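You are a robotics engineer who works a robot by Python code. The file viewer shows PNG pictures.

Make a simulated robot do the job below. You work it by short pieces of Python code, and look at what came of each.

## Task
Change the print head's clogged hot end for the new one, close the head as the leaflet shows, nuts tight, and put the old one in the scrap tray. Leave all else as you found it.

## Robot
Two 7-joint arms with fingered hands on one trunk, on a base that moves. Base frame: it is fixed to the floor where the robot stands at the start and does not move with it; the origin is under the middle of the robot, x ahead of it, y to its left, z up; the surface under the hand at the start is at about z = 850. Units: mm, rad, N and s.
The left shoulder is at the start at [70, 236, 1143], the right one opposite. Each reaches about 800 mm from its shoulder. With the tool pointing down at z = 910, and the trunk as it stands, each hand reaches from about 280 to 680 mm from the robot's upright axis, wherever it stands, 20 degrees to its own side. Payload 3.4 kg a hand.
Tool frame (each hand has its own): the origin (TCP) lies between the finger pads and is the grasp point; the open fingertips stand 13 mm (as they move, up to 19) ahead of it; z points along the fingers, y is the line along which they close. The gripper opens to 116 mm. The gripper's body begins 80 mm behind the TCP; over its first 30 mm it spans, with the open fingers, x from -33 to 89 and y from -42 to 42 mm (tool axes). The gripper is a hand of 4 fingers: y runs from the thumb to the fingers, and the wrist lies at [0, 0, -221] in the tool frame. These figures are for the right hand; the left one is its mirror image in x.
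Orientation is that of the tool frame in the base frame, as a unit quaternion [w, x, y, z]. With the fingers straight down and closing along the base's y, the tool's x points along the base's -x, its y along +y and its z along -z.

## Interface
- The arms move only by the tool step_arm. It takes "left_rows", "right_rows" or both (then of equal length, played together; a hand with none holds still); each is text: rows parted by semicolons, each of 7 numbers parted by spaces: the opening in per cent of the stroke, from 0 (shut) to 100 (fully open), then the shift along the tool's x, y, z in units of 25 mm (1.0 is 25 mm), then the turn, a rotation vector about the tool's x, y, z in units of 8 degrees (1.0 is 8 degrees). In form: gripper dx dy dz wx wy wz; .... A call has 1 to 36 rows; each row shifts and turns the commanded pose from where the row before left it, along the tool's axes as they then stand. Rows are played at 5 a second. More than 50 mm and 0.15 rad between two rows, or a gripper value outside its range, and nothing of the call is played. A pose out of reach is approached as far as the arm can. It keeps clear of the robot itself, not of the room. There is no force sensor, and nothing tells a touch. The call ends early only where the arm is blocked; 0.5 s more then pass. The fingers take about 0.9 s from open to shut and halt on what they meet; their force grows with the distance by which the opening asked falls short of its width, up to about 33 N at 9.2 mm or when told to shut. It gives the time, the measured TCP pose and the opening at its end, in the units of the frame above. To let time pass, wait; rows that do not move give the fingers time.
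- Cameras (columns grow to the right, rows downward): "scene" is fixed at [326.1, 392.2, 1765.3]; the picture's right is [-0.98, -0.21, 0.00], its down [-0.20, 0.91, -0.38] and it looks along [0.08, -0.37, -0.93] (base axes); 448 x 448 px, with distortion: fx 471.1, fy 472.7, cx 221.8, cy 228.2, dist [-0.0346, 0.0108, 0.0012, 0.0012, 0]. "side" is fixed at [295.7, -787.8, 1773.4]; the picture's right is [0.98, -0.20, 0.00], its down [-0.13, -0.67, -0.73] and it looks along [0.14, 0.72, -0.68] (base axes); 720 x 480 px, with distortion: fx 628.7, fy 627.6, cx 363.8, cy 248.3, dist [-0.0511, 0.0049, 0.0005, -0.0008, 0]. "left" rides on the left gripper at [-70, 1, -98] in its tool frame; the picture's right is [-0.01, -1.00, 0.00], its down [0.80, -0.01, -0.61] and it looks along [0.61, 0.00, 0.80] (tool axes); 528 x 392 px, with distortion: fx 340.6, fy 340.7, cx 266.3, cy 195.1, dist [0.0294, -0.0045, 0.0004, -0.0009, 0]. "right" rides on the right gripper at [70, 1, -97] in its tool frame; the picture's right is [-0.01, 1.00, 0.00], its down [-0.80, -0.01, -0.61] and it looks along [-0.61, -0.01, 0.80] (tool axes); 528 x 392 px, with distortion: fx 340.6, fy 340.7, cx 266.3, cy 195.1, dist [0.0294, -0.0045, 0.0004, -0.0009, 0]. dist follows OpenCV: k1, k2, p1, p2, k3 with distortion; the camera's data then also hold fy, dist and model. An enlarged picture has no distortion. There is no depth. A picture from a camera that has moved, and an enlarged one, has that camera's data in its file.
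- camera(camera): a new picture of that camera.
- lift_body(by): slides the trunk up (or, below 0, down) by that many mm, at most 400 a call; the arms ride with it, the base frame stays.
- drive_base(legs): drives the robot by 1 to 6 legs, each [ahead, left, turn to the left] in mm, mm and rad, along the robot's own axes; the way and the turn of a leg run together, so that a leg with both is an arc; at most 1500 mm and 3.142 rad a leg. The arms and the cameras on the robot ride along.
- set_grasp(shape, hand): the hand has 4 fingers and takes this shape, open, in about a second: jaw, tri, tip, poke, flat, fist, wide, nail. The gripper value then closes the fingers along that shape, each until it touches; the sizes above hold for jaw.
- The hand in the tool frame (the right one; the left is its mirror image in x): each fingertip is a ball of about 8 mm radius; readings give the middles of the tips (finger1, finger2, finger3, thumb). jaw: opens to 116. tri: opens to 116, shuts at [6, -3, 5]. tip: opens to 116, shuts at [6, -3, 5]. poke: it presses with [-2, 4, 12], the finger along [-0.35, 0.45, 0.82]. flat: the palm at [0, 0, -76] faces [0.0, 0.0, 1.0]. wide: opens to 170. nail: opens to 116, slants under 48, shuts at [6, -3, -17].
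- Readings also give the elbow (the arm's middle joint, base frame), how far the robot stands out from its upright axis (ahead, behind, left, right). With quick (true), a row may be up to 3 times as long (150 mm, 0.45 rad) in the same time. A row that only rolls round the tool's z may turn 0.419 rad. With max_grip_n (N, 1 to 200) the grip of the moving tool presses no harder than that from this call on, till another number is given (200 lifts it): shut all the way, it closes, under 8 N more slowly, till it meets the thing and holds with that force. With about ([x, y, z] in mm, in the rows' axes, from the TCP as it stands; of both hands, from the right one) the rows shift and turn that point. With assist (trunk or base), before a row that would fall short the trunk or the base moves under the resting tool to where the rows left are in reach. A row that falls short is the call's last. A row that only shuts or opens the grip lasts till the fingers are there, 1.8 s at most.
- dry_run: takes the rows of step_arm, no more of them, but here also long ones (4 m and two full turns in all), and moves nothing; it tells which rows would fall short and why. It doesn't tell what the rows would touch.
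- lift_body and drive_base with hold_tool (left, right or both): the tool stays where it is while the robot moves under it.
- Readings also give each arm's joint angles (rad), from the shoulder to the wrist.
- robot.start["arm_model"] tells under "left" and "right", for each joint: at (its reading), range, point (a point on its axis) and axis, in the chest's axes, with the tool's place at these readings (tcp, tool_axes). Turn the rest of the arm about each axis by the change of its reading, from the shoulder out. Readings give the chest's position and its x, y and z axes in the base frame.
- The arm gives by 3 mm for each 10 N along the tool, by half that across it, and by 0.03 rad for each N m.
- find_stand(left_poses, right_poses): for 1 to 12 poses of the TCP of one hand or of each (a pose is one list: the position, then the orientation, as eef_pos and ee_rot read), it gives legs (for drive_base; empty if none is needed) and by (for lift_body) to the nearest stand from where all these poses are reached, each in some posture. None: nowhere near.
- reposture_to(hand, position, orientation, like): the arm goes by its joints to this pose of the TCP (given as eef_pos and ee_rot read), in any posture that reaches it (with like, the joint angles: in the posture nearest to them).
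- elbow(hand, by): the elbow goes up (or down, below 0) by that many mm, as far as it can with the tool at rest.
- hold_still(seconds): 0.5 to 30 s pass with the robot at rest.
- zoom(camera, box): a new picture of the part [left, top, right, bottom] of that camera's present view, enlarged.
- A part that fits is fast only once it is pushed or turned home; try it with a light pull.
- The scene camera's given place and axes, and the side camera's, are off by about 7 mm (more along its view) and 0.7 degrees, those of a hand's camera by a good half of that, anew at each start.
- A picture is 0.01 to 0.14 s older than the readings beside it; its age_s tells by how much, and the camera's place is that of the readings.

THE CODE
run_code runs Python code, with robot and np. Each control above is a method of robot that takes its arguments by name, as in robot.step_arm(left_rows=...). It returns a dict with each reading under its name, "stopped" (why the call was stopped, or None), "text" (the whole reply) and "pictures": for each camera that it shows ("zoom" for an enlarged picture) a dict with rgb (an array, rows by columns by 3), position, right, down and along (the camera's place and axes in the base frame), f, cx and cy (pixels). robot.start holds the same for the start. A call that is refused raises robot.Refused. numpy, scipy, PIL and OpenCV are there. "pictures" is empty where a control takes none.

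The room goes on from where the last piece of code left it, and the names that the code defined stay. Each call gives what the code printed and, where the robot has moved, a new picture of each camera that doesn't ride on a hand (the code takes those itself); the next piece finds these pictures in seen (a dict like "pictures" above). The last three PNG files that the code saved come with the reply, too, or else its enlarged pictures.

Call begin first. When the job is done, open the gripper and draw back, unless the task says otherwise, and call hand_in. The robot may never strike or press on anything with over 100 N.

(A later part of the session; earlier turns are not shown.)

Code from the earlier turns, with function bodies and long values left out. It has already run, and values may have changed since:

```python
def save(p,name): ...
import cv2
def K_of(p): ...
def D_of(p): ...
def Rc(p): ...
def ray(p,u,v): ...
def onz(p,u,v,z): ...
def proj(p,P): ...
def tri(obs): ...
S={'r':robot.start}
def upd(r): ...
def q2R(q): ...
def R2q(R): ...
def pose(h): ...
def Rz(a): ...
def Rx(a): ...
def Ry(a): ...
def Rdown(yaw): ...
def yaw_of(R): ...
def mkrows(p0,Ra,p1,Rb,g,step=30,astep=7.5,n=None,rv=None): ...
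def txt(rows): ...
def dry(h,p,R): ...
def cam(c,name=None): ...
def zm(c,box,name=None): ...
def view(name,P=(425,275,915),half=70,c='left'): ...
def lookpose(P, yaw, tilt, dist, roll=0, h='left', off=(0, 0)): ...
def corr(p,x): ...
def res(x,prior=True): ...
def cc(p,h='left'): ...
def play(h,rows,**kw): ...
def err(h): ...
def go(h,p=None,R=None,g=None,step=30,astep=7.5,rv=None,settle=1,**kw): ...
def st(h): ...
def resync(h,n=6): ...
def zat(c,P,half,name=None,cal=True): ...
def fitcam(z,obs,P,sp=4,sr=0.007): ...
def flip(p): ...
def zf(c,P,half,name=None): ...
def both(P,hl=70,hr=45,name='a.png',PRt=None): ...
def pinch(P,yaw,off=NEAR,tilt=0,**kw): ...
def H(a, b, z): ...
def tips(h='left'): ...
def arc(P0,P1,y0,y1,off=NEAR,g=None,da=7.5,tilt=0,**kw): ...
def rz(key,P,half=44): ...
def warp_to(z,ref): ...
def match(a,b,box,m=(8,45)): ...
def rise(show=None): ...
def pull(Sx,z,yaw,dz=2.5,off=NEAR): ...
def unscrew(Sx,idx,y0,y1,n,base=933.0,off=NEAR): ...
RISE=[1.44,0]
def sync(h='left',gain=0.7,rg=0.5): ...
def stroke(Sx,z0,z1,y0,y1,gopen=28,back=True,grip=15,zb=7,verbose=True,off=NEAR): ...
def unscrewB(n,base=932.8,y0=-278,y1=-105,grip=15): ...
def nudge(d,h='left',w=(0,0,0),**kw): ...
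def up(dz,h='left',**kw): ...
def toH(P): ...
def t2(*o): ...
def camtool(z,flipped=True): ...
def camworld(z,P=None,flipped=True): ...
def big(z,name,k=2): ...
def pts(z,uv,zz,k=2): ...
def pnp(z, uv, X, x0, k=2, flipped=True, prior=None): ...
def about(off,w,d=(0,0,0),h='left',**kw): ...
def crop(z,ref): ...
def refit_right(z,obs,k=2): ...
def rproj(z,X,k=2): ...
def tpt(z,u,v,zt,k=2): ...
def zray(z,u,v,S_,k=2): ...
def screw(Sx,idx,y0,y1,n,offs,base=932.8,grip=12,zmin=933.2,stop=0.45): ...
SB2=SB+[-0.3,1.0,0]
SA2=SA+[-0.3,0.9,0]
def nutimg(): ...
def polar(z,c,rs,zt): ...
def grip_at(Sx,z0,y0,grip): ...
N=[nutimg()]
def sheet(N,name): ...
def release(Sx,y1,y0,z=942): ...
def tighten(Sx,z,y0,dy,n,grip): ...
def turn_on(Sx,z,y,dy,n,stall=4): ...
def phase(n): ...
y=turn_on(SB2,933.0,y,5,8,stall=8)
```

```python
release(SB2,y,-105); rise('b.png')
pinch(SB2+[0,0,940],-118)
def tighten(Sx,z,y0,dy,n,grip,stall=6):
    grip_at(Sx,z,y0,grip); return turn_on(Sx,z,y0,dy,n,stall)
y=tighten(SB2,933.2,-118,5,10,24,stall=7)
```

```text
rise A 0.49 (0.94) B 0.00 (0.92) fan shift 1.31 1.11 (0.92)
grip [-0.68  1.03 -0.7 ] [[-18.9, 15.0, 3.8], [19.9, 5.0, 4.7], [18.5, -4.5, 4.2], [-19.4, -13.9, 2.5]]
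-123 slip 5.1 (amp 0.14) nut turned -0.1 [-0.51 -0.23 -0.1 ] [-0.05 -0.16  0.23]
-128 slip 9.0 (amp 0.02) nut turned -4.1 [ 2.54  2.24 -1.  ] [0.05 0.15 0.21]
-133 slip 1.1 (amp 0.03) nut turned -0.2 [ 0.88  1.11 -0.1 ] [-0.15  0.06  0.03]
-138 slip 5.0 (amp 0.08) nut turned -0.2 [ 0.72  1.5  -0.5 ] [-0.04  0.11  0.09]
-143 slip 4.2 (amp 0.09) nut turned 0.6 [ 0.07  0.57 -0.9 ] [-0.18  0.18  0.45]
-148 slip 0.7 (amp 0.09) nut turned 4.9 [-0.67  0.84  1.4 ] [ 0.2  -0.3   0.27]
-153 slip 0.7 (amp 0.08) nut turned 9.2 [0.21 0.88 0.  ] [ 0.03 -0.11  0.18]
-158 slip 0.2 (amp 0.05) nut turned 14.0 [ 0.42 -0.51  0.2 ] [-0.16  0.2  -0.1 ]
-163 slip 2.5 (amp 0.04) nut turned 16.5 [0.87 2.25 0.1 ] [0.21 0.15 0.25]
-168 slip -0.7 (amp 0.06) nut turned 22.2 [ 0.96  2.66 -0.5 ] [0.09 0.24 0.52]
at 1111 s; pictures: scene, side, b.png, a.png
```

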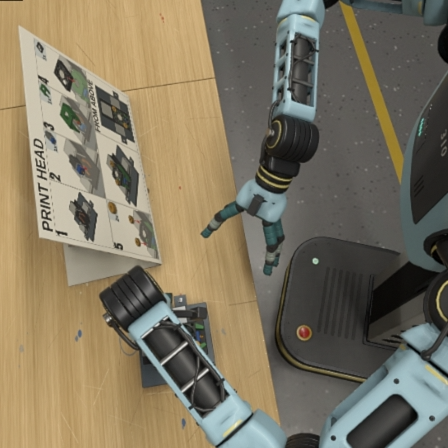

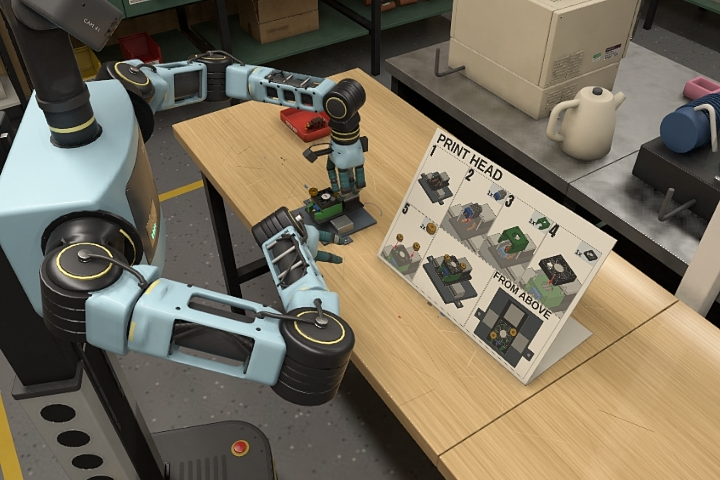

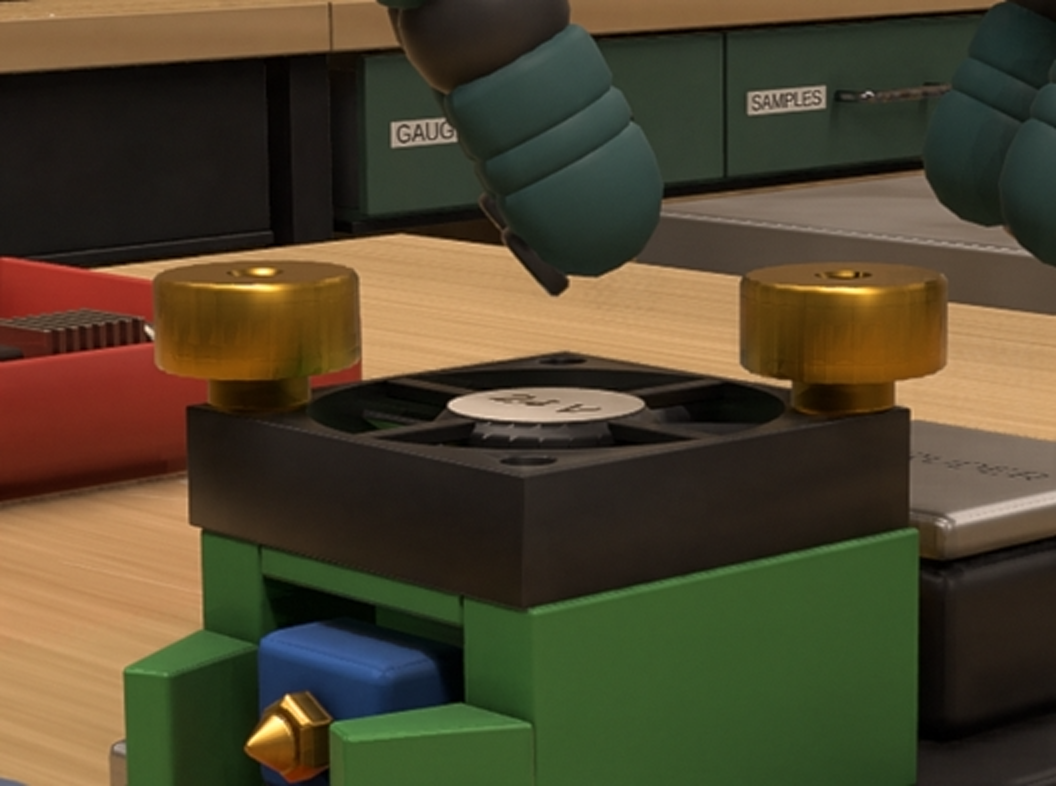

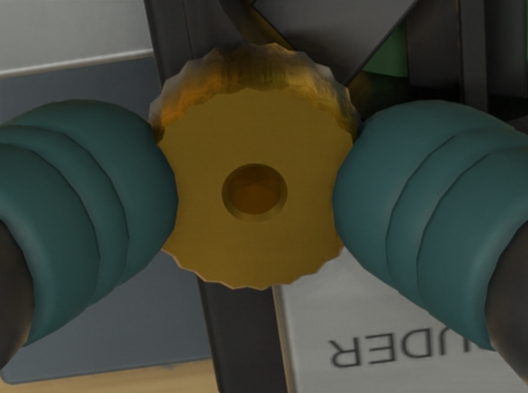

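```python
def phase2(n,zt,c0=(-19,-0.4),span=58):
    c=np.array(c0,float)
    for it in range(4):
        rs=np.arange(7.5,12.5,0.04) if it==0 else np.arange(8.6,11.2,0.03)
        im=cv2.GaussianBlur(polar(n,c,rs,zt).astype('f4'),(0,0),0.7)
        idx=np.arange(-span,span+1); sub=im[:,idx%360]
        ch=(sub[...,0]-sub[...,2])/(sub[...,0]+sub[...,2]+12)
        a=ch[:6].mean(0); b=ch[-6:].mean(0); m=np.clip((ch-b)/np.maximum(a-b,0.05),0,1)
        r=rs[0]+(rs[1]-rs[0])*(1/(1+np.exp(-(m-0.5)*12))).sum(0)
        th=np.radians(idx); A=np.stack([np.cos(th),np.sin(th),np.cos(24*th),np.sin(24*th)],1)
        w0=np.clip((a-b)/0.3,0.02,1); w=w0
        for _ in range(5):
            k=np.linalg.lstsq(A*w[:,None],(r-9.8)*w,rcond=None)[0]; res_=r-9.8-A@k; w=w0/np.sqrt(1+(res_/0.1)**2)
        c=c+k[:2]
    return np.degrees(np.arctan2(k[3],k[2]))/24, np.hypot(k[2],k[3]), c
def hoverphase(Sx,y,name=None):
    sync(gain=0.7); pinch(Sx+[0,0,938],y,step=4)
    n=camtool(zm('left',[218,75,338,180]),flipped=False)
    if name: save(n,name)
    ph,amp,c=phase2(n,6.5); print('phase %.1f amp %.2f'%(ph,amp),c); return ph,c
release(SB2,y,-140)
p0,c=hoverphase(SB2,-140,'a.png')
def firm(Sx,y0,dy,grip,z=933.2):
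    grip_at(Sx,z,y0,grip); arc(Sx+[0,0,z],Sx+[0,0,z],y0,y0-dy,da=2.5); e,w=err('left'); print('  end',e,np.degrees(w),S['r']['left_fingertips'][0],S['r']['left_fingertips'][3])
    release(Sx,y0-dy,y0)
for dy in (20,28):
    firm(SB2,-140,dy,200)
    p1_,c=hoverphase(SB2,-140,'b.png'); print('stroke',dy,'nut turned (mod 15) %.1f'%((p1_-p0+3)%15-3)); p0=p1_
```

```text
phase 6.3 amp 0.14 [-19.27  -0.35]
grip [ 0.09  0.3  -0.7 ] [[-19.3, 14.1, 4.4], [18.3, 5.3, 2.4], [19.0, -5.0, 3.5], [-19.2, -15.1, 3.3]]
  end [3.29 1.81 4.5 ] [ 0.31 -0.41  0.51] [-19.3, 8.3, 2.2] [-18.1, -9.1, 0.8]
phase -3.7 amp 0.14 [-18.89  -0.79]
stroke 20 nut turned (mod 15) 5.0
grip [-1.11  0.7  -0.4 ] [[-18.9, 15.1, 3.9], [19.0, 3.1, 2.8], [19.3, -5.6, 3.7], [-17.9, -14.5, 2.9]]
  end [-4.54 -0.24  0.5 ] [0.33 0.15 0.4 ] [-18.7, 13.8, 3.0] [-19.0, -14.3, 3.2]
phase 3.2 amp 0.13 [-18.84  -0.62]
stroke 28 nut turned (mod 15) 6.8
at 1136 s; pictures: scene, side, a.png, b.png
```

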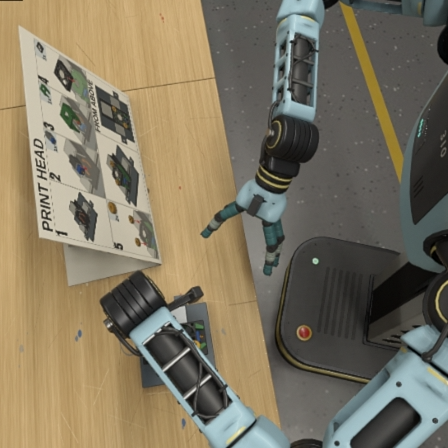

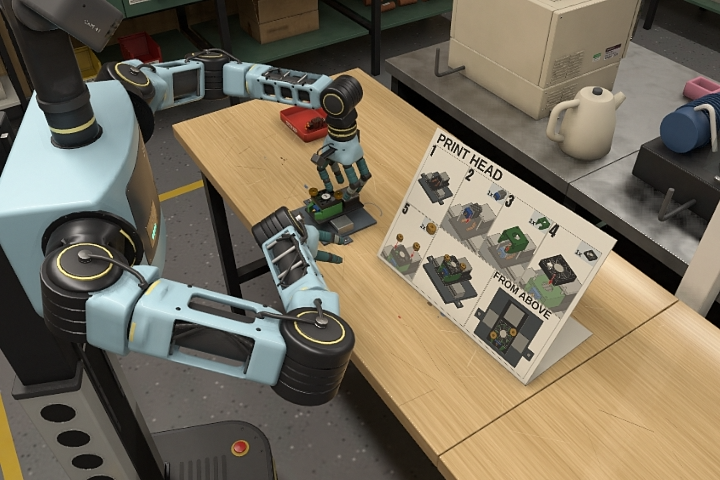

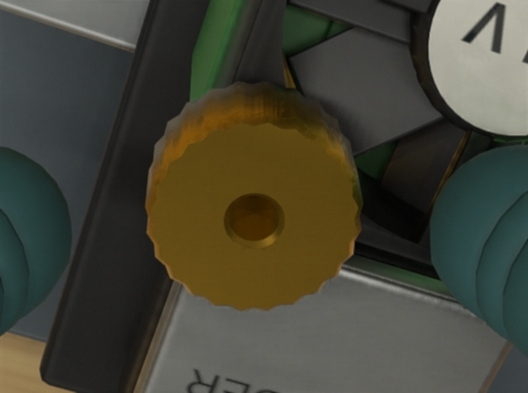

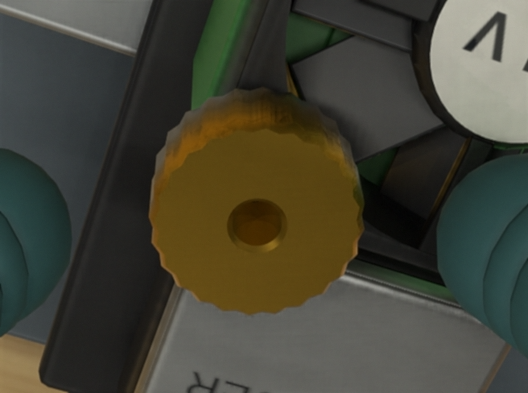

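```python
pinch(SB2+[0,0,944],-140); arc(SB2+[0,0,944],SB2+[0,0,944],-140,-105); rise()
arc(SB2+[0,0,944],SB2+[0,0,942],-105,-140)
p0,c=hoverphase(SB2,-140)
for dy in (24,33):
    firm(SB2,-140,dy,20,z=932.8)
    p1_,c=hoverphase(SB2,-140,'a.png'); print('stroke',dy,'nut turned (mod 15) %.1f'%((p1_-p0+3)%15-3)); p0=p1_
pinch(SB2+[0,0,944],-140); arc(SB2+[0,0,944],SB2+[0,0,944],-140,-105); rise('b.png')
```

```text
rise A 0.50 (0.94) B -0.04 (0.93) fan shift 1.18 1.08 (0.92)
phase 3.4 amp 0.13 [-19.47  -0.18]
grip [-0.21 -0.7  -0.8 ] [[-19.4, 13.7, 3.5], [18.8, 5.3, 4.3], [18.9, -4.3, 4.5], [-17.4, -14.7, 4.2]]
  end [ 1.78  0.87 -0.8 ] [-0.11 -0.02  0.33] [-19.4, 13.7, 3.5] [-19.0, -15.0, 4.3]
phase -2.6 amp 0.14 [-18.43  -0.37]
stroke 24 nut turned (mod 15) 9.0
grip [-0.81 -0.7   0.1 ] [[-19.7, 13.7, 3.7], [18.8, 3.2, 3.7], [18.4, -6.2, 4.2], [-19.4, -15.0, 4.3]]
  end [-3.52  0.29  0.1 ] [-0.47  0.2   0.11] [-19.7, 13.7, 3.7] [-19.4, -15.0, 4.3]
phase -2.3 amp 0.14 [-17.76  -0.17]
stroke 33 nut turned (mod 15) 0.3
rise A 0.51 (0.94) B -0.03 (0.91) fan shift 1.21 1.10 (0.93)
at 1165 s; pictures: scene, side, a.png, b.png
```

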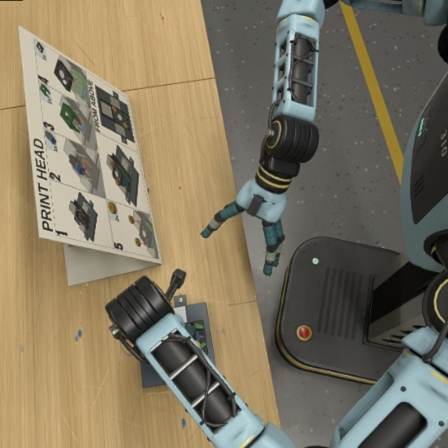

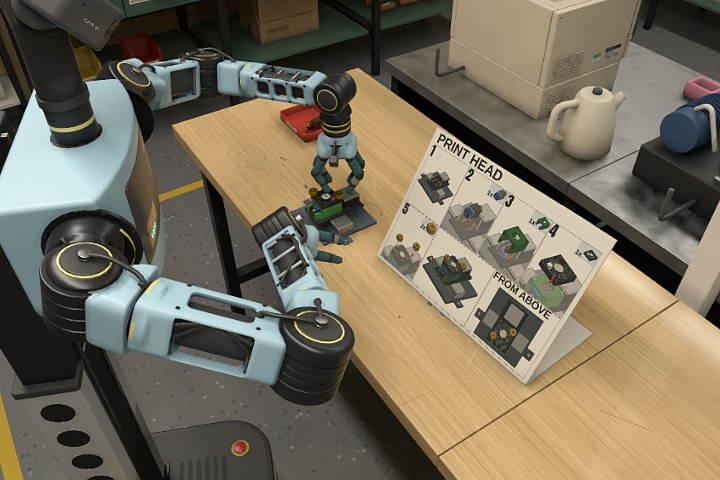

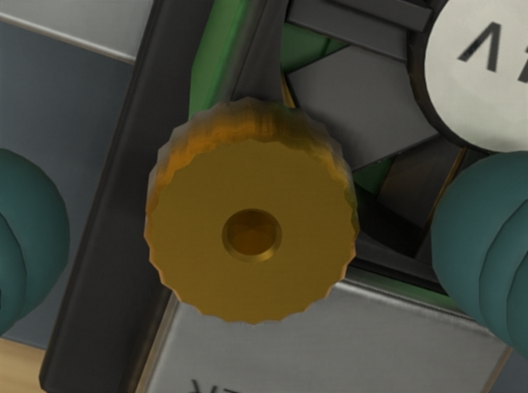

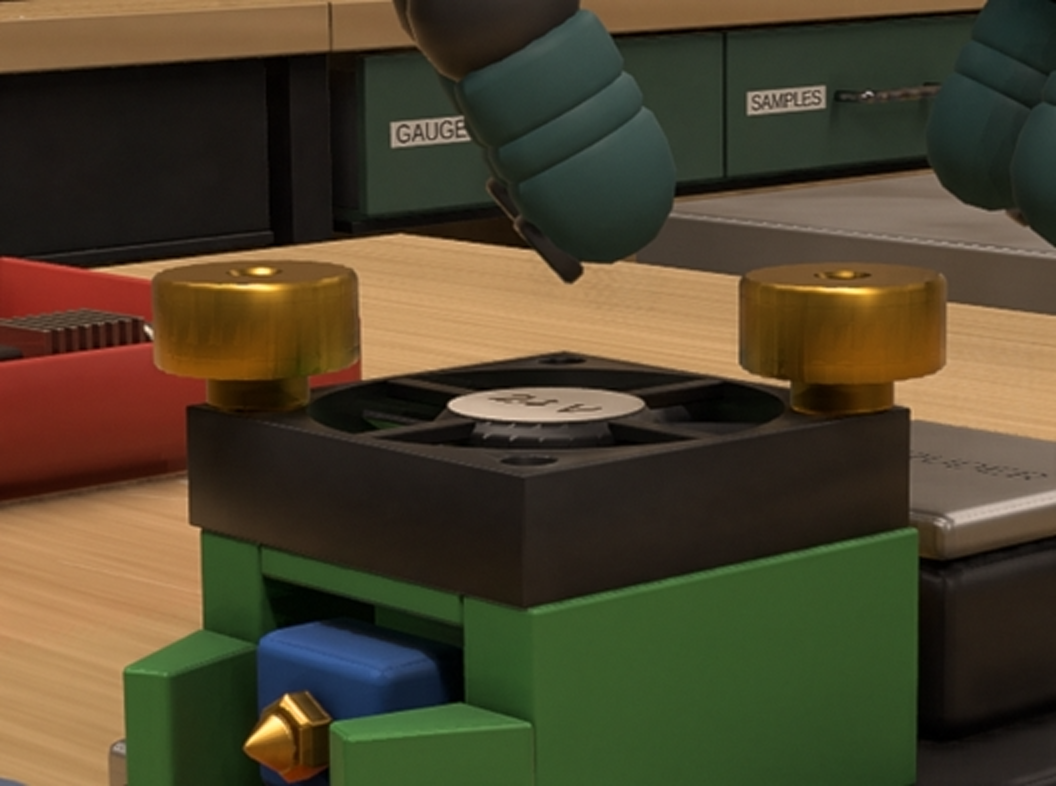

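```python
def track(Sx,z,y,dy,n,zt=1.0):
    im=nutimg(); ph,amp,c=phase2(im,zt); tot=0; ims=[im]
    for i in range(n):
        arc(Sx+[0,0,z],Sx+[0,0,z],y,y-dy,da=2); y-=dy
        im=nutimg(); ims.append(im); p2,amp,c=phase2(im,zt,c); d=(p2-ph+dy/2+7.5)%15-7.5-dy/2; ph=p2; tot+=dy+d
        e,w=err('left'); print('%d slip %.1f (amp %.2f) nut turned %.1f'%(y,-d,amp,tot),c,e,np.degrees(w))
        if np.linalg.norm(e[:2])>4.5: print('off centre'); break
    return y,ims
arc(SB2+[0,0,944],SB2+[0,0,942],-105,-125)
grip_at(SB2,933.0,-125,14)
y,ims=track(SB2,933.0,-125,4,11); sheet(ims,'a.png')
```

```text
grip [-0.66 -1.25  0.  ] [[-19.0, 12.9, 4.4], [19.5, 4.7, 3.5], [19.0, -5.0, 3.6], [-19.3, -16.7, 3.9]]
-129 slip 4.0 (amp 0.12) nut turned -0.0 [-19.44  -0.99] [ 0.28 -0.16 -0.8 ] [-0.04  0.36  0.18]
-133 slip 3.4 (amp 0.13) nut turned 0.6 [-19.5   -1.03] [-0.52 -0.89  0.6 ] [-0.    0.    0.39]
-137 slip 4.0 (amp 0.13) nut turned 0.6 [-19.39  -1.14] [-0.45 -0.75  1.2 ] [-0.08  0.21  0.33]
-141 slip 4.3 (amp 0.13) nut turned 0.4 [-18.22  -1.13] [-0.72 -0.35 -0.1 ] [-0.15  0.43  0.26]
-145 slip 4.0 (amp 0.12) nut turned 0.3 [-17.89  -1.26] [-1.42 -1.49  1.2 ] [-0.18  0.18  0.06]
-149 slip 4.1 (amp 0.13) nut turned 0.2 [-18.61  -1.22] [-1.15 -0.58  0.  ] [-0.22 -0.06  0.1 ]
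-153 slip 4.5 (amp 0.13) nut turned -0.2 [-19.85  -1.38] [ 0.21 -0.42  0.1 ] [0.28 0.3  0.07]
-157 slip 3.7 (amp 0.12) nut turned 0.1 [-20.22  -1.29] [ 0.15 -0.41  0.5 ] [0.07 0.25 0.07]
-161 slip 3.4 (amp 0.12) nut turned 0.7 [-20.19  -1.32] [-0.42 -1.38  0.4 ] [-0.06  0.34  0.23]
-165 slip 3.7 (amp 0.12) nut turned 1.0 [-20.87  -1.27] [ 0.99 -0.01  0.3 ] [ 0.01 -0.11  0.06]
-169 slip 4.5 (amp 0.13) nut turned 0.5 [-22.27  -1.49] [ 2.69 -0.22  0.7 ] [ 0.01 -0.11  0.14]
at 1183 s; pictures: scene, side, a.png
```

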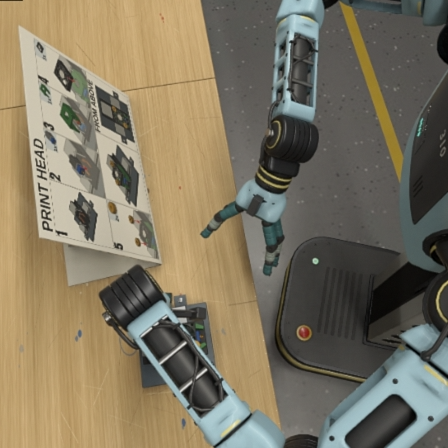

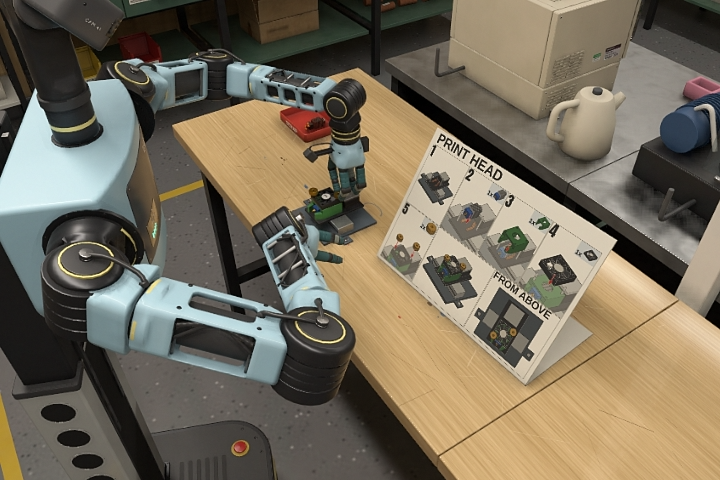

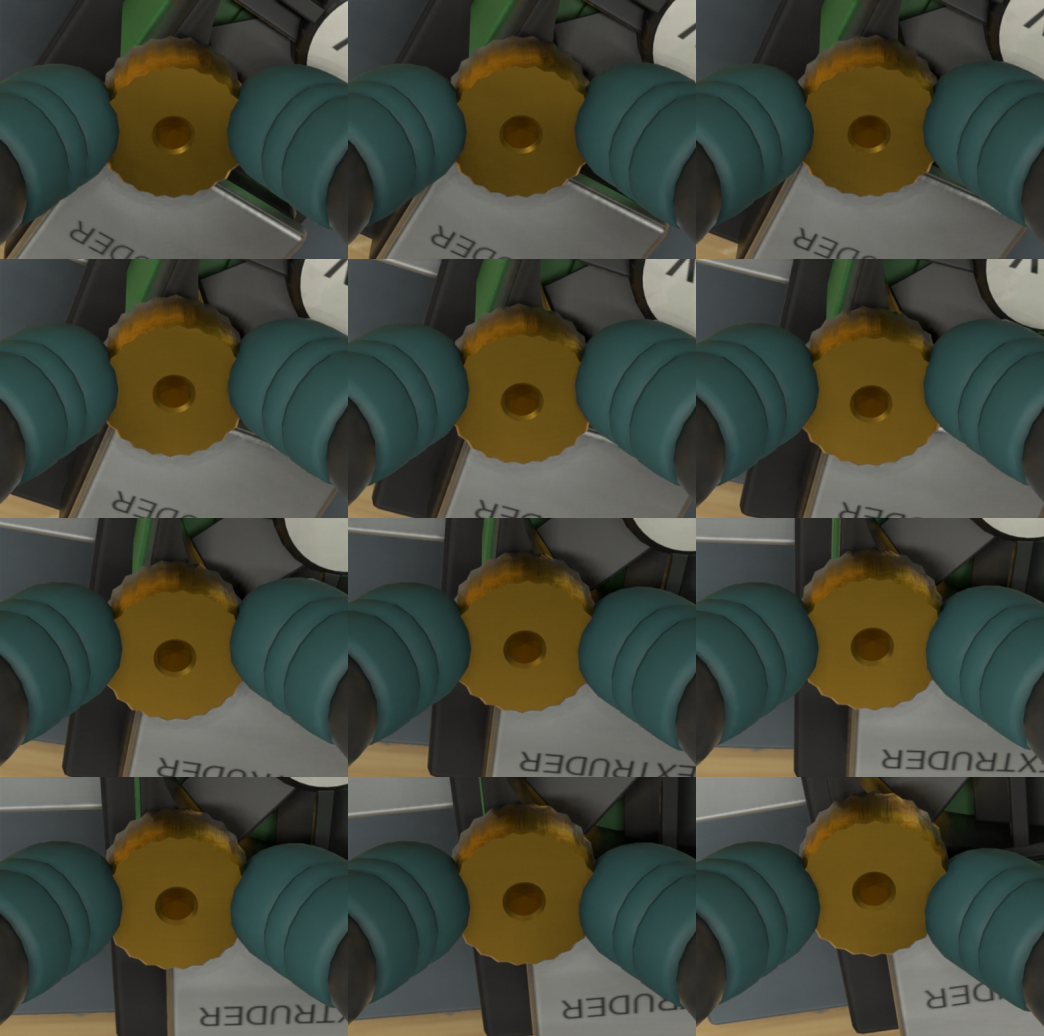

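```python
release(SB2,y,y,z=945)
pinch(SB2+[0,0,960],-150); pinch(SA2+[0,0,960],-100); arc(SA2+[0,0,960],SA2+[0,0,955],-100,20); sync(); pinch(SA2+[0,0,942],20,step=5)
RISE[0]=0.38
screw(SA2,0,20,-140,1,0.12,grip=13,stop=0)
stroke(SA2,933.2,933.2,20,-70,back=False,grip=14)
release(SA2,-70,-125); rise('b.png')
```

```text
t 1202 ea [ 0.41  0.49 -0.3 ] e0 [-0.69  0.39  0.5 ] ec [-0.69  0.49  0.6 ] e1 [ 0.8  -0.42 -0.8 ] tips y 15.1 -16.3 15.1 -14.9
rise A 0.23 (0.89) B -0.01 (0.92) fan shift 1.46 1.12 (0.96)
t 1216 ea [ 0.71 -1.11 -0.2 ] e0 [ 0.21  0.89 -0.4 ] ec [ 0.11  0.89 -0.2 ] e1 [-0.04  0.74 -0.2 ] tips y 17.0 -17.6 15.2 -14.9
rise A 0.16 (0.89) B 0.00 (0.91) fan shift 1.18 1.10 (0.96)
at 1220 s; pictures: scene, side, b.png
```

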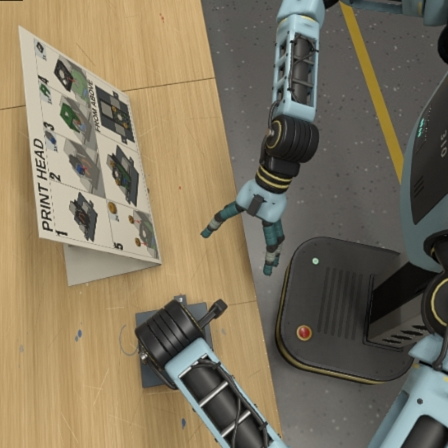

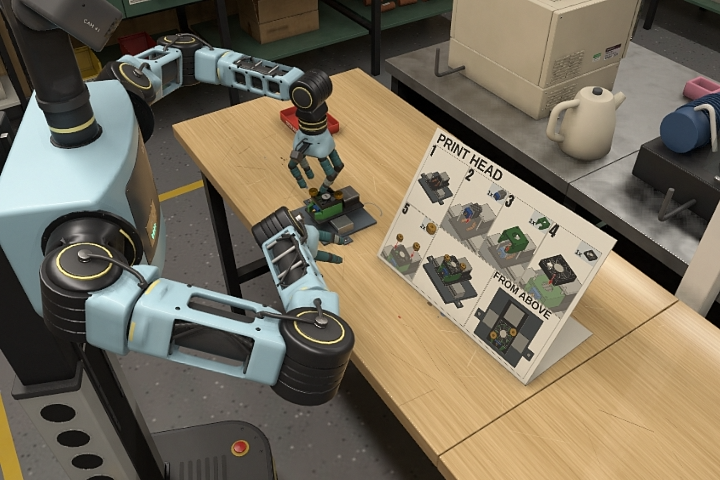

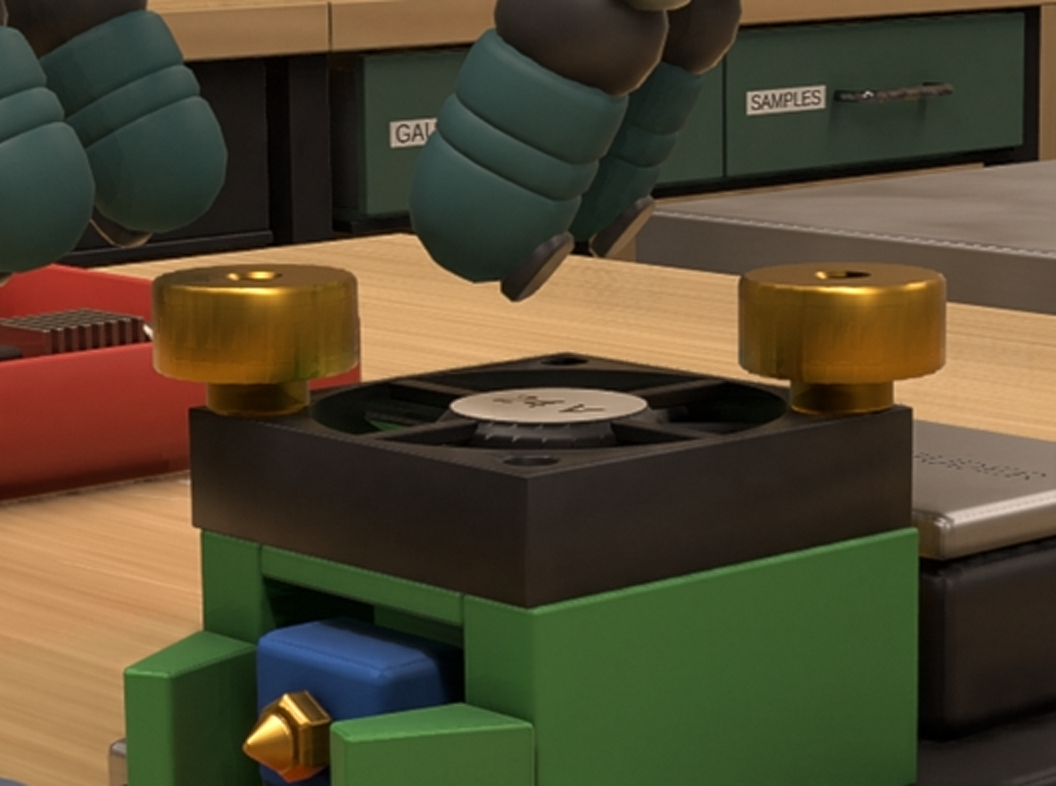

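```python
arc(SA2+[0,0,942],SA2+[0,0,942],-125,-90)
grip_at(SA2,933.2,-90,18)
y,ims=track(SA2,933.2,-90,4,12); sheet(ims[::2],'a.png')
release(SA2,y,-125); rise('b.png')
```

```text
grip [-0.44 -0.91  0.1 ] [[-19.0, 14.5, 3.6], [18.7, 4.0, 3.9], [19.4, -5.7, 4.2], [-17.7, -13.8, 4.2]]
-94 slip 2.9 (amp 0.15) nut turned 1.1 [-19.1    0.21] [-0.07 -0.66 -1.3 ] [-0.08 -0.08  0.03]
-98 slip 1.8 (amp 0.14) nut turned 3.4 [-19.14   0.2 ] [-0.79  0.28 -0.4 ] [-0.09 -0.08  0.3 ]
-102 slip 0.4 (amp 0.14) nut turned 6.9 [-19.21   0.14] [-0.39  0.01 -1.7 ] [0.18 0.14 0.07]
-106 slip 0.6 (amp 0.14) nut turned 10.3 [-19.22   0.23] [ 0.12 -0.37 -0.9 ] [0.09 0.07 0.22]
-110 slip 0.3 (amp 0.14) nut turned 14.0 [-19.29   0.15] [ 0.46  0.74 -0.9 ] [-0.04  0.25  0.05]
-114 slip 0.1 (amp 0.14) nut turned 17.9 [-19.21   0.05] [ 0.43 -0.37 -1.  ] [ 0.16 -0.03  0.17]
-118 slip 0.4 (amp 0.14) nut turned 21.5 [-19.4    0.09] [-0.36  0.61 -0.4 ] [ 0.1   0.06 -0.15]
-122 slip 0.2 (amp 0.13) nut turned 25.3 [-19.36  -0.35] [-0.41 -0.12  0.3 ] [ 0.11 -0.2   0.15]
-126 slip 0.1 (amp 0.14) nut turned 29.2 [-19.3  -0.4] [ 0.89 -0.68  0.2 ] [0.  0.  0.1]
-130 slip 0.4 (amp 0.13) nut turned 32.8 [-19.56  -0.3 ] [ 0.65 -0.26 -0.9 ] [-0.1   0.21  0.16]
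-134 slip 0.1 (amp 0.13) nut turned 36.7 [-19.46  -0.41] [-0.64  0.02 -1.7 ] [0.11 0.04 0.05]
-138 slip 0.6 (amp 0.13) nut turned 40.1 [-19.41  -0.24] [-0.56 -0.02 -1.  ] [ 0.19 -0.17 -0.06]
rise A 0.11 (0.91) B 0.03 (0.89) fan shift 1.31 1.19 (0.95)
at 1240 s; pictures: scene, side, a.png, b.png
```

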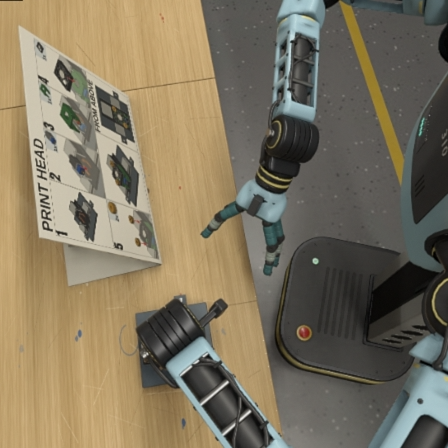

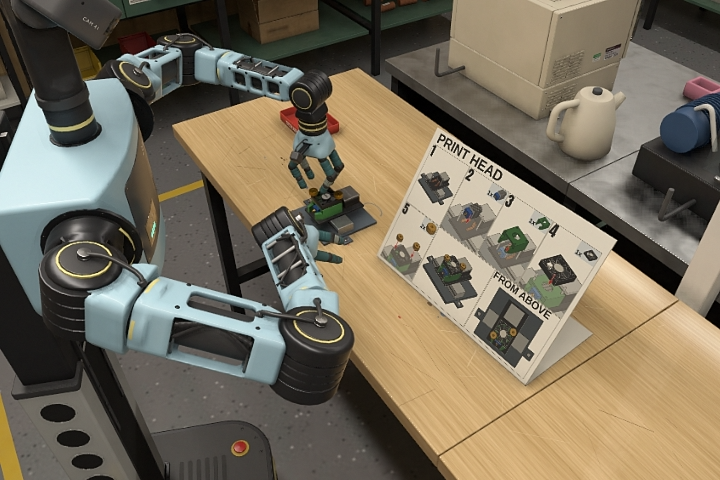

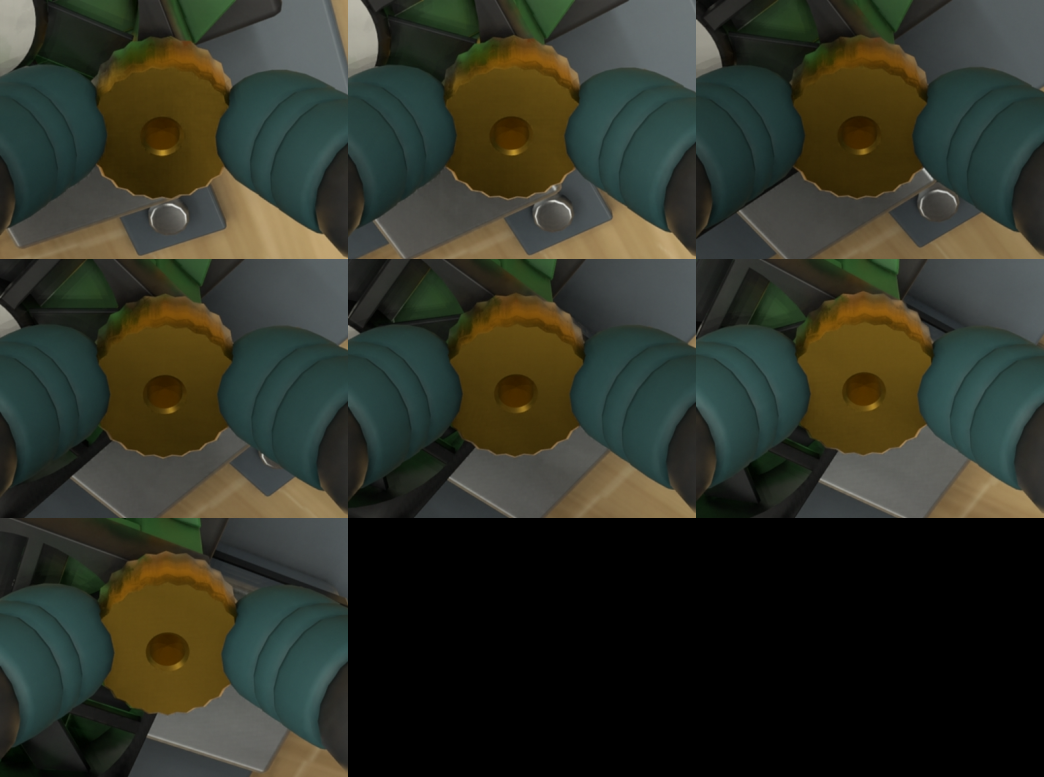

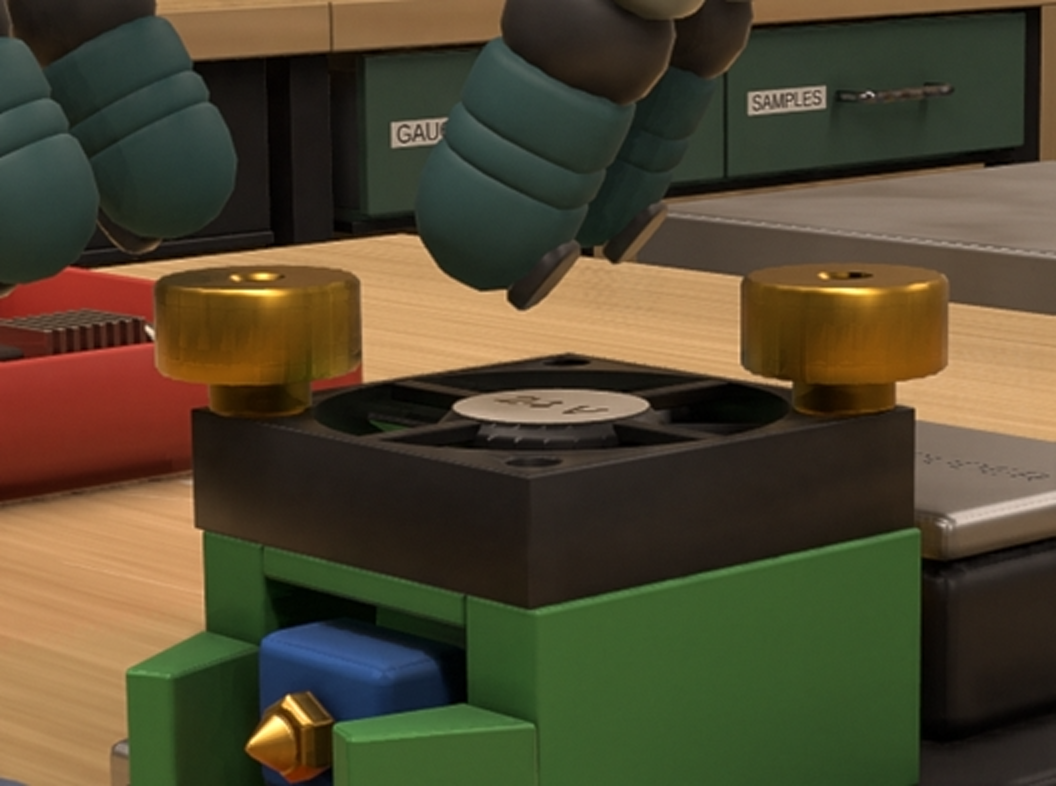

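```python
arc(SA2+[0,0,942],SA2+[0,0,942],-125,-90)
grip_at(SA2,933.3,-90,20)
y,ims=track(SA2,933.3,-90,4,12)
release(SA2,y,-125); rise('b.png')
```

```text
grip [ 0.36  1.49 -0.3 ] [[-19.6, 15.2, 3.6], [19.4, 4.8, 4.3], [19.4, -5.5, 4.6], [-19.2, -14.0, 4.5]]
-94 slip 3.4 (amp 0.14) nut turned 0.6 [-20.19  -0.18] [-0.97 -0.16 -0.4 ] [ 0.56 -0.1   0.11]
-98 slip 4.3 (amp 0.13) nut turned 0.3 [-19.59  -0.2 ] [ 0.11 -0.32 -0.5 ] [0.57 0.04 0.46]
-102 slip 3.7 (amp 0.14) nut turned 0.6 [-19.39  -0.29] [ 0.21  0.91 -0.2 ] [ 0.61 -0.39  0.07]
-106 slip 2.9 (amp 0.13) nut turned 1.8 [-19.68  -0.37] [ 0.22  0.13 -0.8 ] [ 0.3  -0.21  0.06]
-110 slip 1.7 (amp 0.13) nut turned 4.0 [-19.48  -0.37] [-1.34  0.14 -0.2 ] [0.41 0.01 0.21]
-114 slip -0.6 (amp 0.13) nut turned 8.7 [-19.06  -0.79] [-0.57 -0.77 -0.1 ] [ 0.35 -0.32  0.17]
-118 slip 0.9 (amp 0.14) nut turned 11.7 [-19.35  -0.76] [-0.06 -0.39 -1.1 ] [0.1  0.06 0.1 ]
-122 slip 0.1 (amp 0.13) nut turned 15.6 [-19.53  -0.83] [-0.11 -0.62 -0.8 ] [ 0.06 -0.1   0.41]
-126 slip 0.5 (amp 0.13) nut turned 19.1 [-19.5   -0.74] [-0.31 -0.08  0.2 ] [ 0.56 -0.1   0.16]
-130 slip 0.6 (amp 0.13) nut turned 22.5 [-19.69  -0.65] [-0.35 -0.96 -1.3 ] [0.42 0.19 0.05]
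-134 slip 0.3 (amp 0.13) nut turned 26.1 [-19.75  -0.7 ] [ 0.16 -0.48 -0.3 ] [ 0.45 -0.18  0.16]
-138 slip 0.5 (amp 0.13) nut turned 29.6 [-19.81  -0.72] [ 0.64 -0.22 -1.9 ] [0.21 0.08 0.2 ]
rise A 0.06 (0.91) B 0.01 (0.92) fan shift 1.38 1.16 (0.95)
at 1261 s; pictures: scene, side, b.png
```

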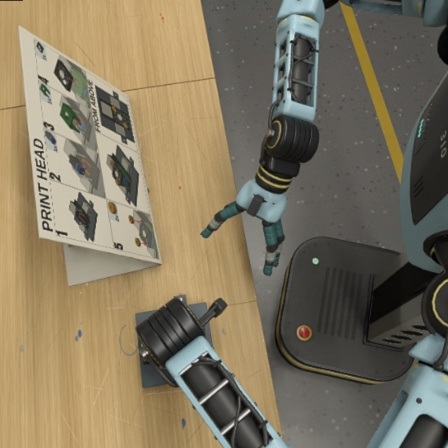

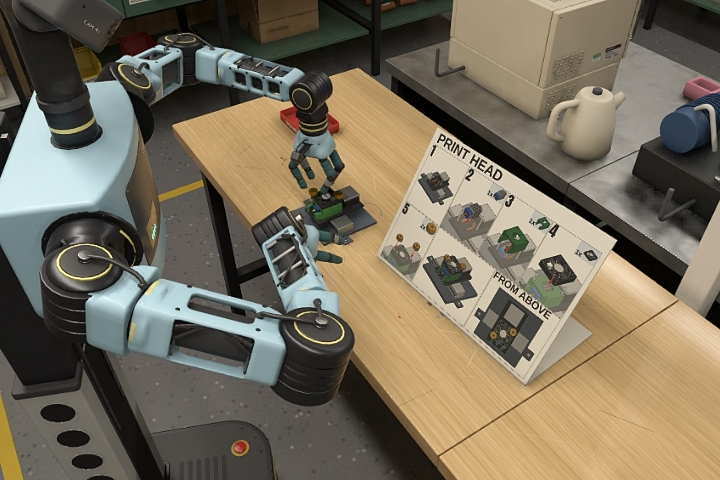

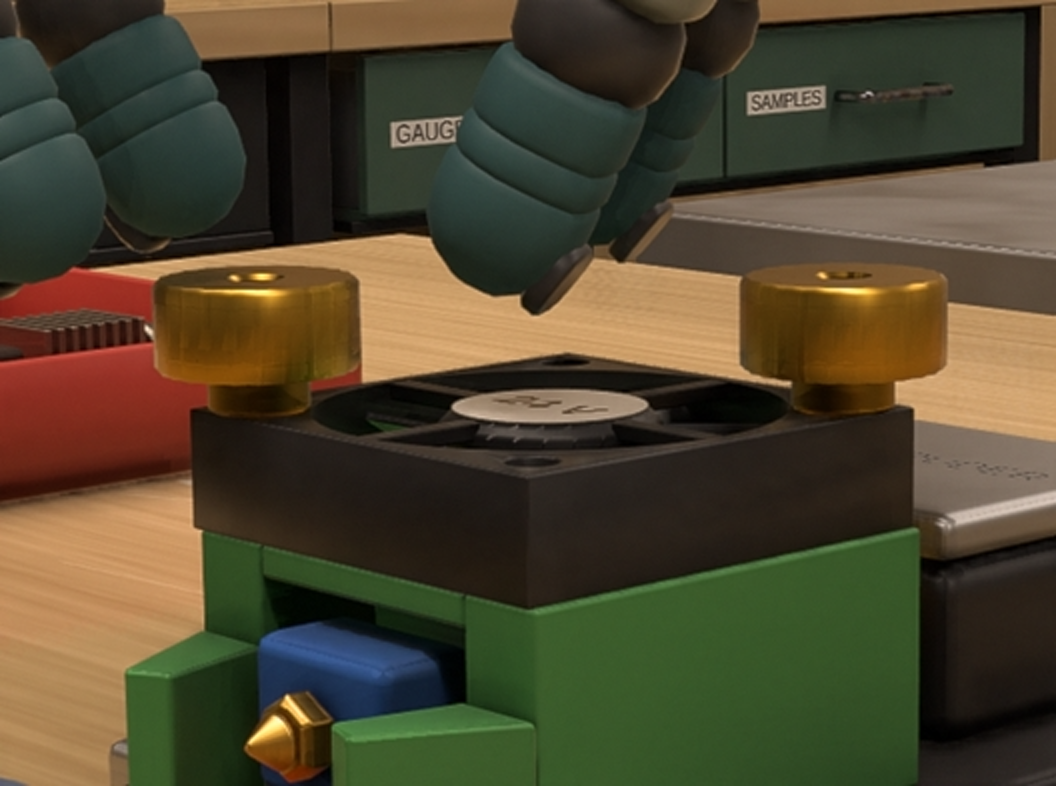

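```python
arc(SA2+[0,0,942],SA2+[0,0,942],-125,-85)
grip_at(SA2,933.3,-85,20)
y,ims=track(SA2,933.3,-85,4,13)
release(SA2,y,-125); rise('b.png')
```

```text
grip [ 0.11 -0.04 -0.8 ] [[-19.2, 15.6, 4.7], [18.9, 5.1, 4.1], [18.5, -6.4, 4.4], [-19.3, -16.5, 4.2]]
-89 slip 4.1 (amp 0.14) nut turned -0.1 [-20.39  -0.57] [ 0.29  0.69 -1.7 ] [ 0.16  0.16 -0.03]
-93 slip 3.9 (amp 0.13) nut turned 0.0 [-20.78  -0.73] [ 1.76  1.32 -0.8 ] [ 0.17  0.16 -0.08]
-97 slip 3.5 (amp 0.14) nut turned 0.5 [-19.89  -0.59] [-0.76  1.23 -0.1 ] [ 0.17  0.15 -0.13]
-101 slip 3.6 (amp 0.13) nut turned 0.9 [-19.76  -0.71] [ 0.73  0.94 -1.5 ] [ 0.15 -0.18  0.13]
-105 slip 3.5 (amp 0.14) nut turned 1.5 [-20.01  -0.68] [ 0.84  0.44 -0.4 ] [0.   0.   0.05]
-109 slip 1.7 (amp 0.13) nut turned 3.8 [-19.83  -0.66] [ 0.27 -0.07  0.2 ] [ 0.13 -0.19  0.36]
-113 slip 0.6 (amp 0.13) nut turned 7.2 [-19.61  -0.72] [ 0.54  0.1  -0.7 ] [ 0.06 -0.1   0.16]
-117 slip 0.5 (amp 0.13) nut turned 10.6 [-20.1   -0.65] [ 0.73  0.26 -0.2 ] [0.04 0.16 0.09]
-121 slip -0.0 (amp 0.14) nut turned 14.7 [-19.99  -0.65] [ 0.17 -0.4  -1.4 ] [ 0.04  0.16 -0.02]
-125 slip 0.8 (amp 0.13) nut turned 17.9 [-20.17  -0.62] [ 0.56  0.33 -0.6 ] [0.26 0.   0.18]
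-129 slip 0.9 (amp 0.13) nut turned 21.0 [-19.99  -0.64] [ 0.2   0.23 -2.  ] [0.   0.26 0.44]
-133 slip 0.1 (amp 0.13) nut turned 24.9 [-20.02  -0.63] [ 0.1 -1.  -1. ] [ 0.3  -0.12  0.03]
-137 slip 0.5 (amp 0.14) nut turned 28.3 [-20.15  -0.59] [ 0.96  0.23 -1.5 ] [0.17 0.19 0.07]
rise A 0.03 (0.90) B 0.02 (0.92) fan shift 1.38 1.15 (0.96)
at 1285 s; pictures: scene, side, b.png
```

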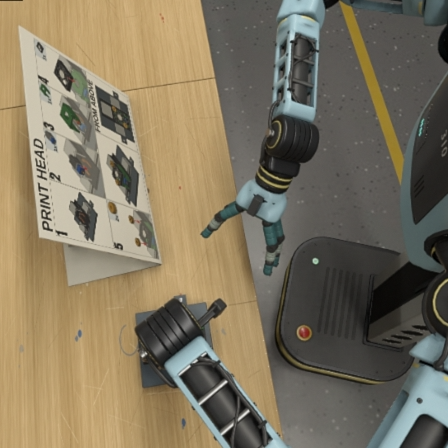

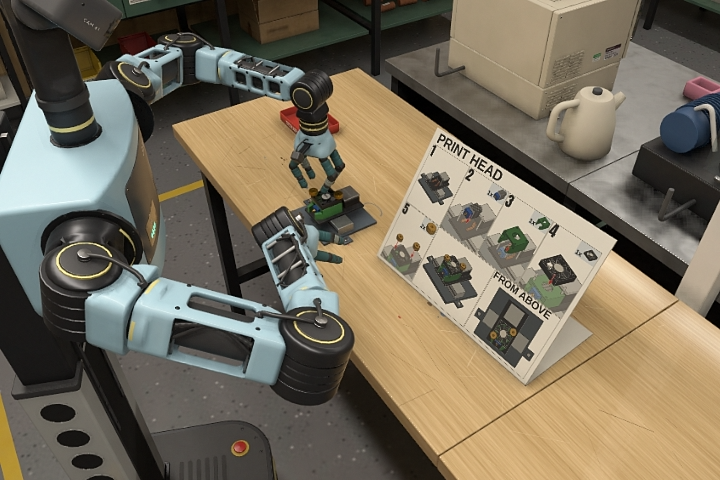

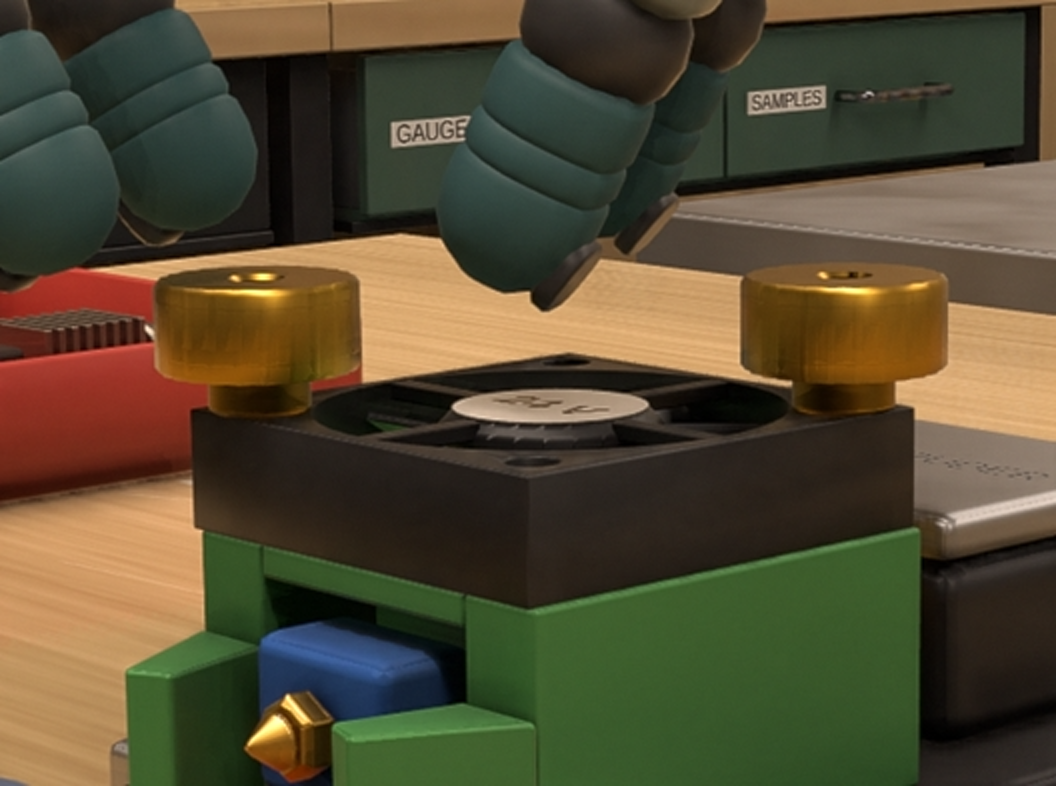

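```python
arc(SA2+[0,0,942],SA2+[0,0,942],-125,-88)
grip_at(SA2,933.3,-88,14)
y,ims=track(SA2,933.3,-88,4,12)
release(SA2,y,-125); rise('b.png')
```

```text
grip [ 1.62 -0.1  -0.1 ] [[-18.8, 14.5, 4.6], [18.7, 5.1, 3.9], [19.2, -4.0, 4.0], [-18.3, -16.7, 4.3]]
-92 slip 3.6 (amp 0.13) nut turned 0.4 [-20.27  -1.57] [ 1.1 -1.5 -0.7] [-0.   -0.16 -0.03]
-96 slip 4.0 (amp 0.11) nut turned 0.4 [-20.34  -1.68] [ 1.87 -1.01  0.9 ] [-0.09 -0.08 -0.24]
-100 slip 4.1 (amp 0.13) nut turned 0.3 [-20.64  -1.71] [ 0.96 -0.32  0.8 ] [ 0.06 -0.25 -0.14]
-104 slip 3.1 (amp 0.13) nut turned 1.2 [-20.72  -1.71] [1.26 0.46 0.8 ] [0.   0.   0.03]
-108 slip 3.7 (amp 0.12) nut turned 1.5 [-21.3   -1.67] [ 1.59 -0.18  1.8 ] [0.   0.   0.02]
-112 slip 3.4 (amp 0.12) nut turned 2.1 [-21.17  -1.67] [ 1.54 -1.03  1.2 ] [-0.1  -0.06  0.14]
-116 slip 4.2 (amp 0.13) nut turned 1.9 [-22.86  -1.98] [2.53 2.41 0.6 ] [-0.07 -0.32  0.11]
-120 slip 4.1 (amp 0.13) nut turned 1.8 [-23.08  -2.1 ] [3.76 2.14 1.3 ] [-0.03 -0.41  0.1 ]
-124 slip 3.9 (amp 0.13) nut turned 1.9 [-23.46  -2.08] [2.83 0.44 0.5 ] [ 0.06 -0.36  0.05]
-128 slip 3.4 (amp 0.13) nut turned 2.5 [-23.96  -2.07] [3.96 1.22 0.6 ] [ 0.2  -0.41  0.31]
-132 slip 4.4 (amp 0.12) nut turned 2.0 [-23.55  -1.93] [2.75 1.37 0.5 ] [ 0.29 -0.37  0.01]
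-136 slip 4.1 (amp 0.13) nut turned 1.9 [-22.7   -1.84] [2.29 0.79 1.5 ] [ 0.3  -0.13  0.16]
rise A 0.03 (0.89) B 0.01 (0.90) fan shift 1.44 1.16 (0.95)
at 1306 s; pictures: scene, side, b.png
```

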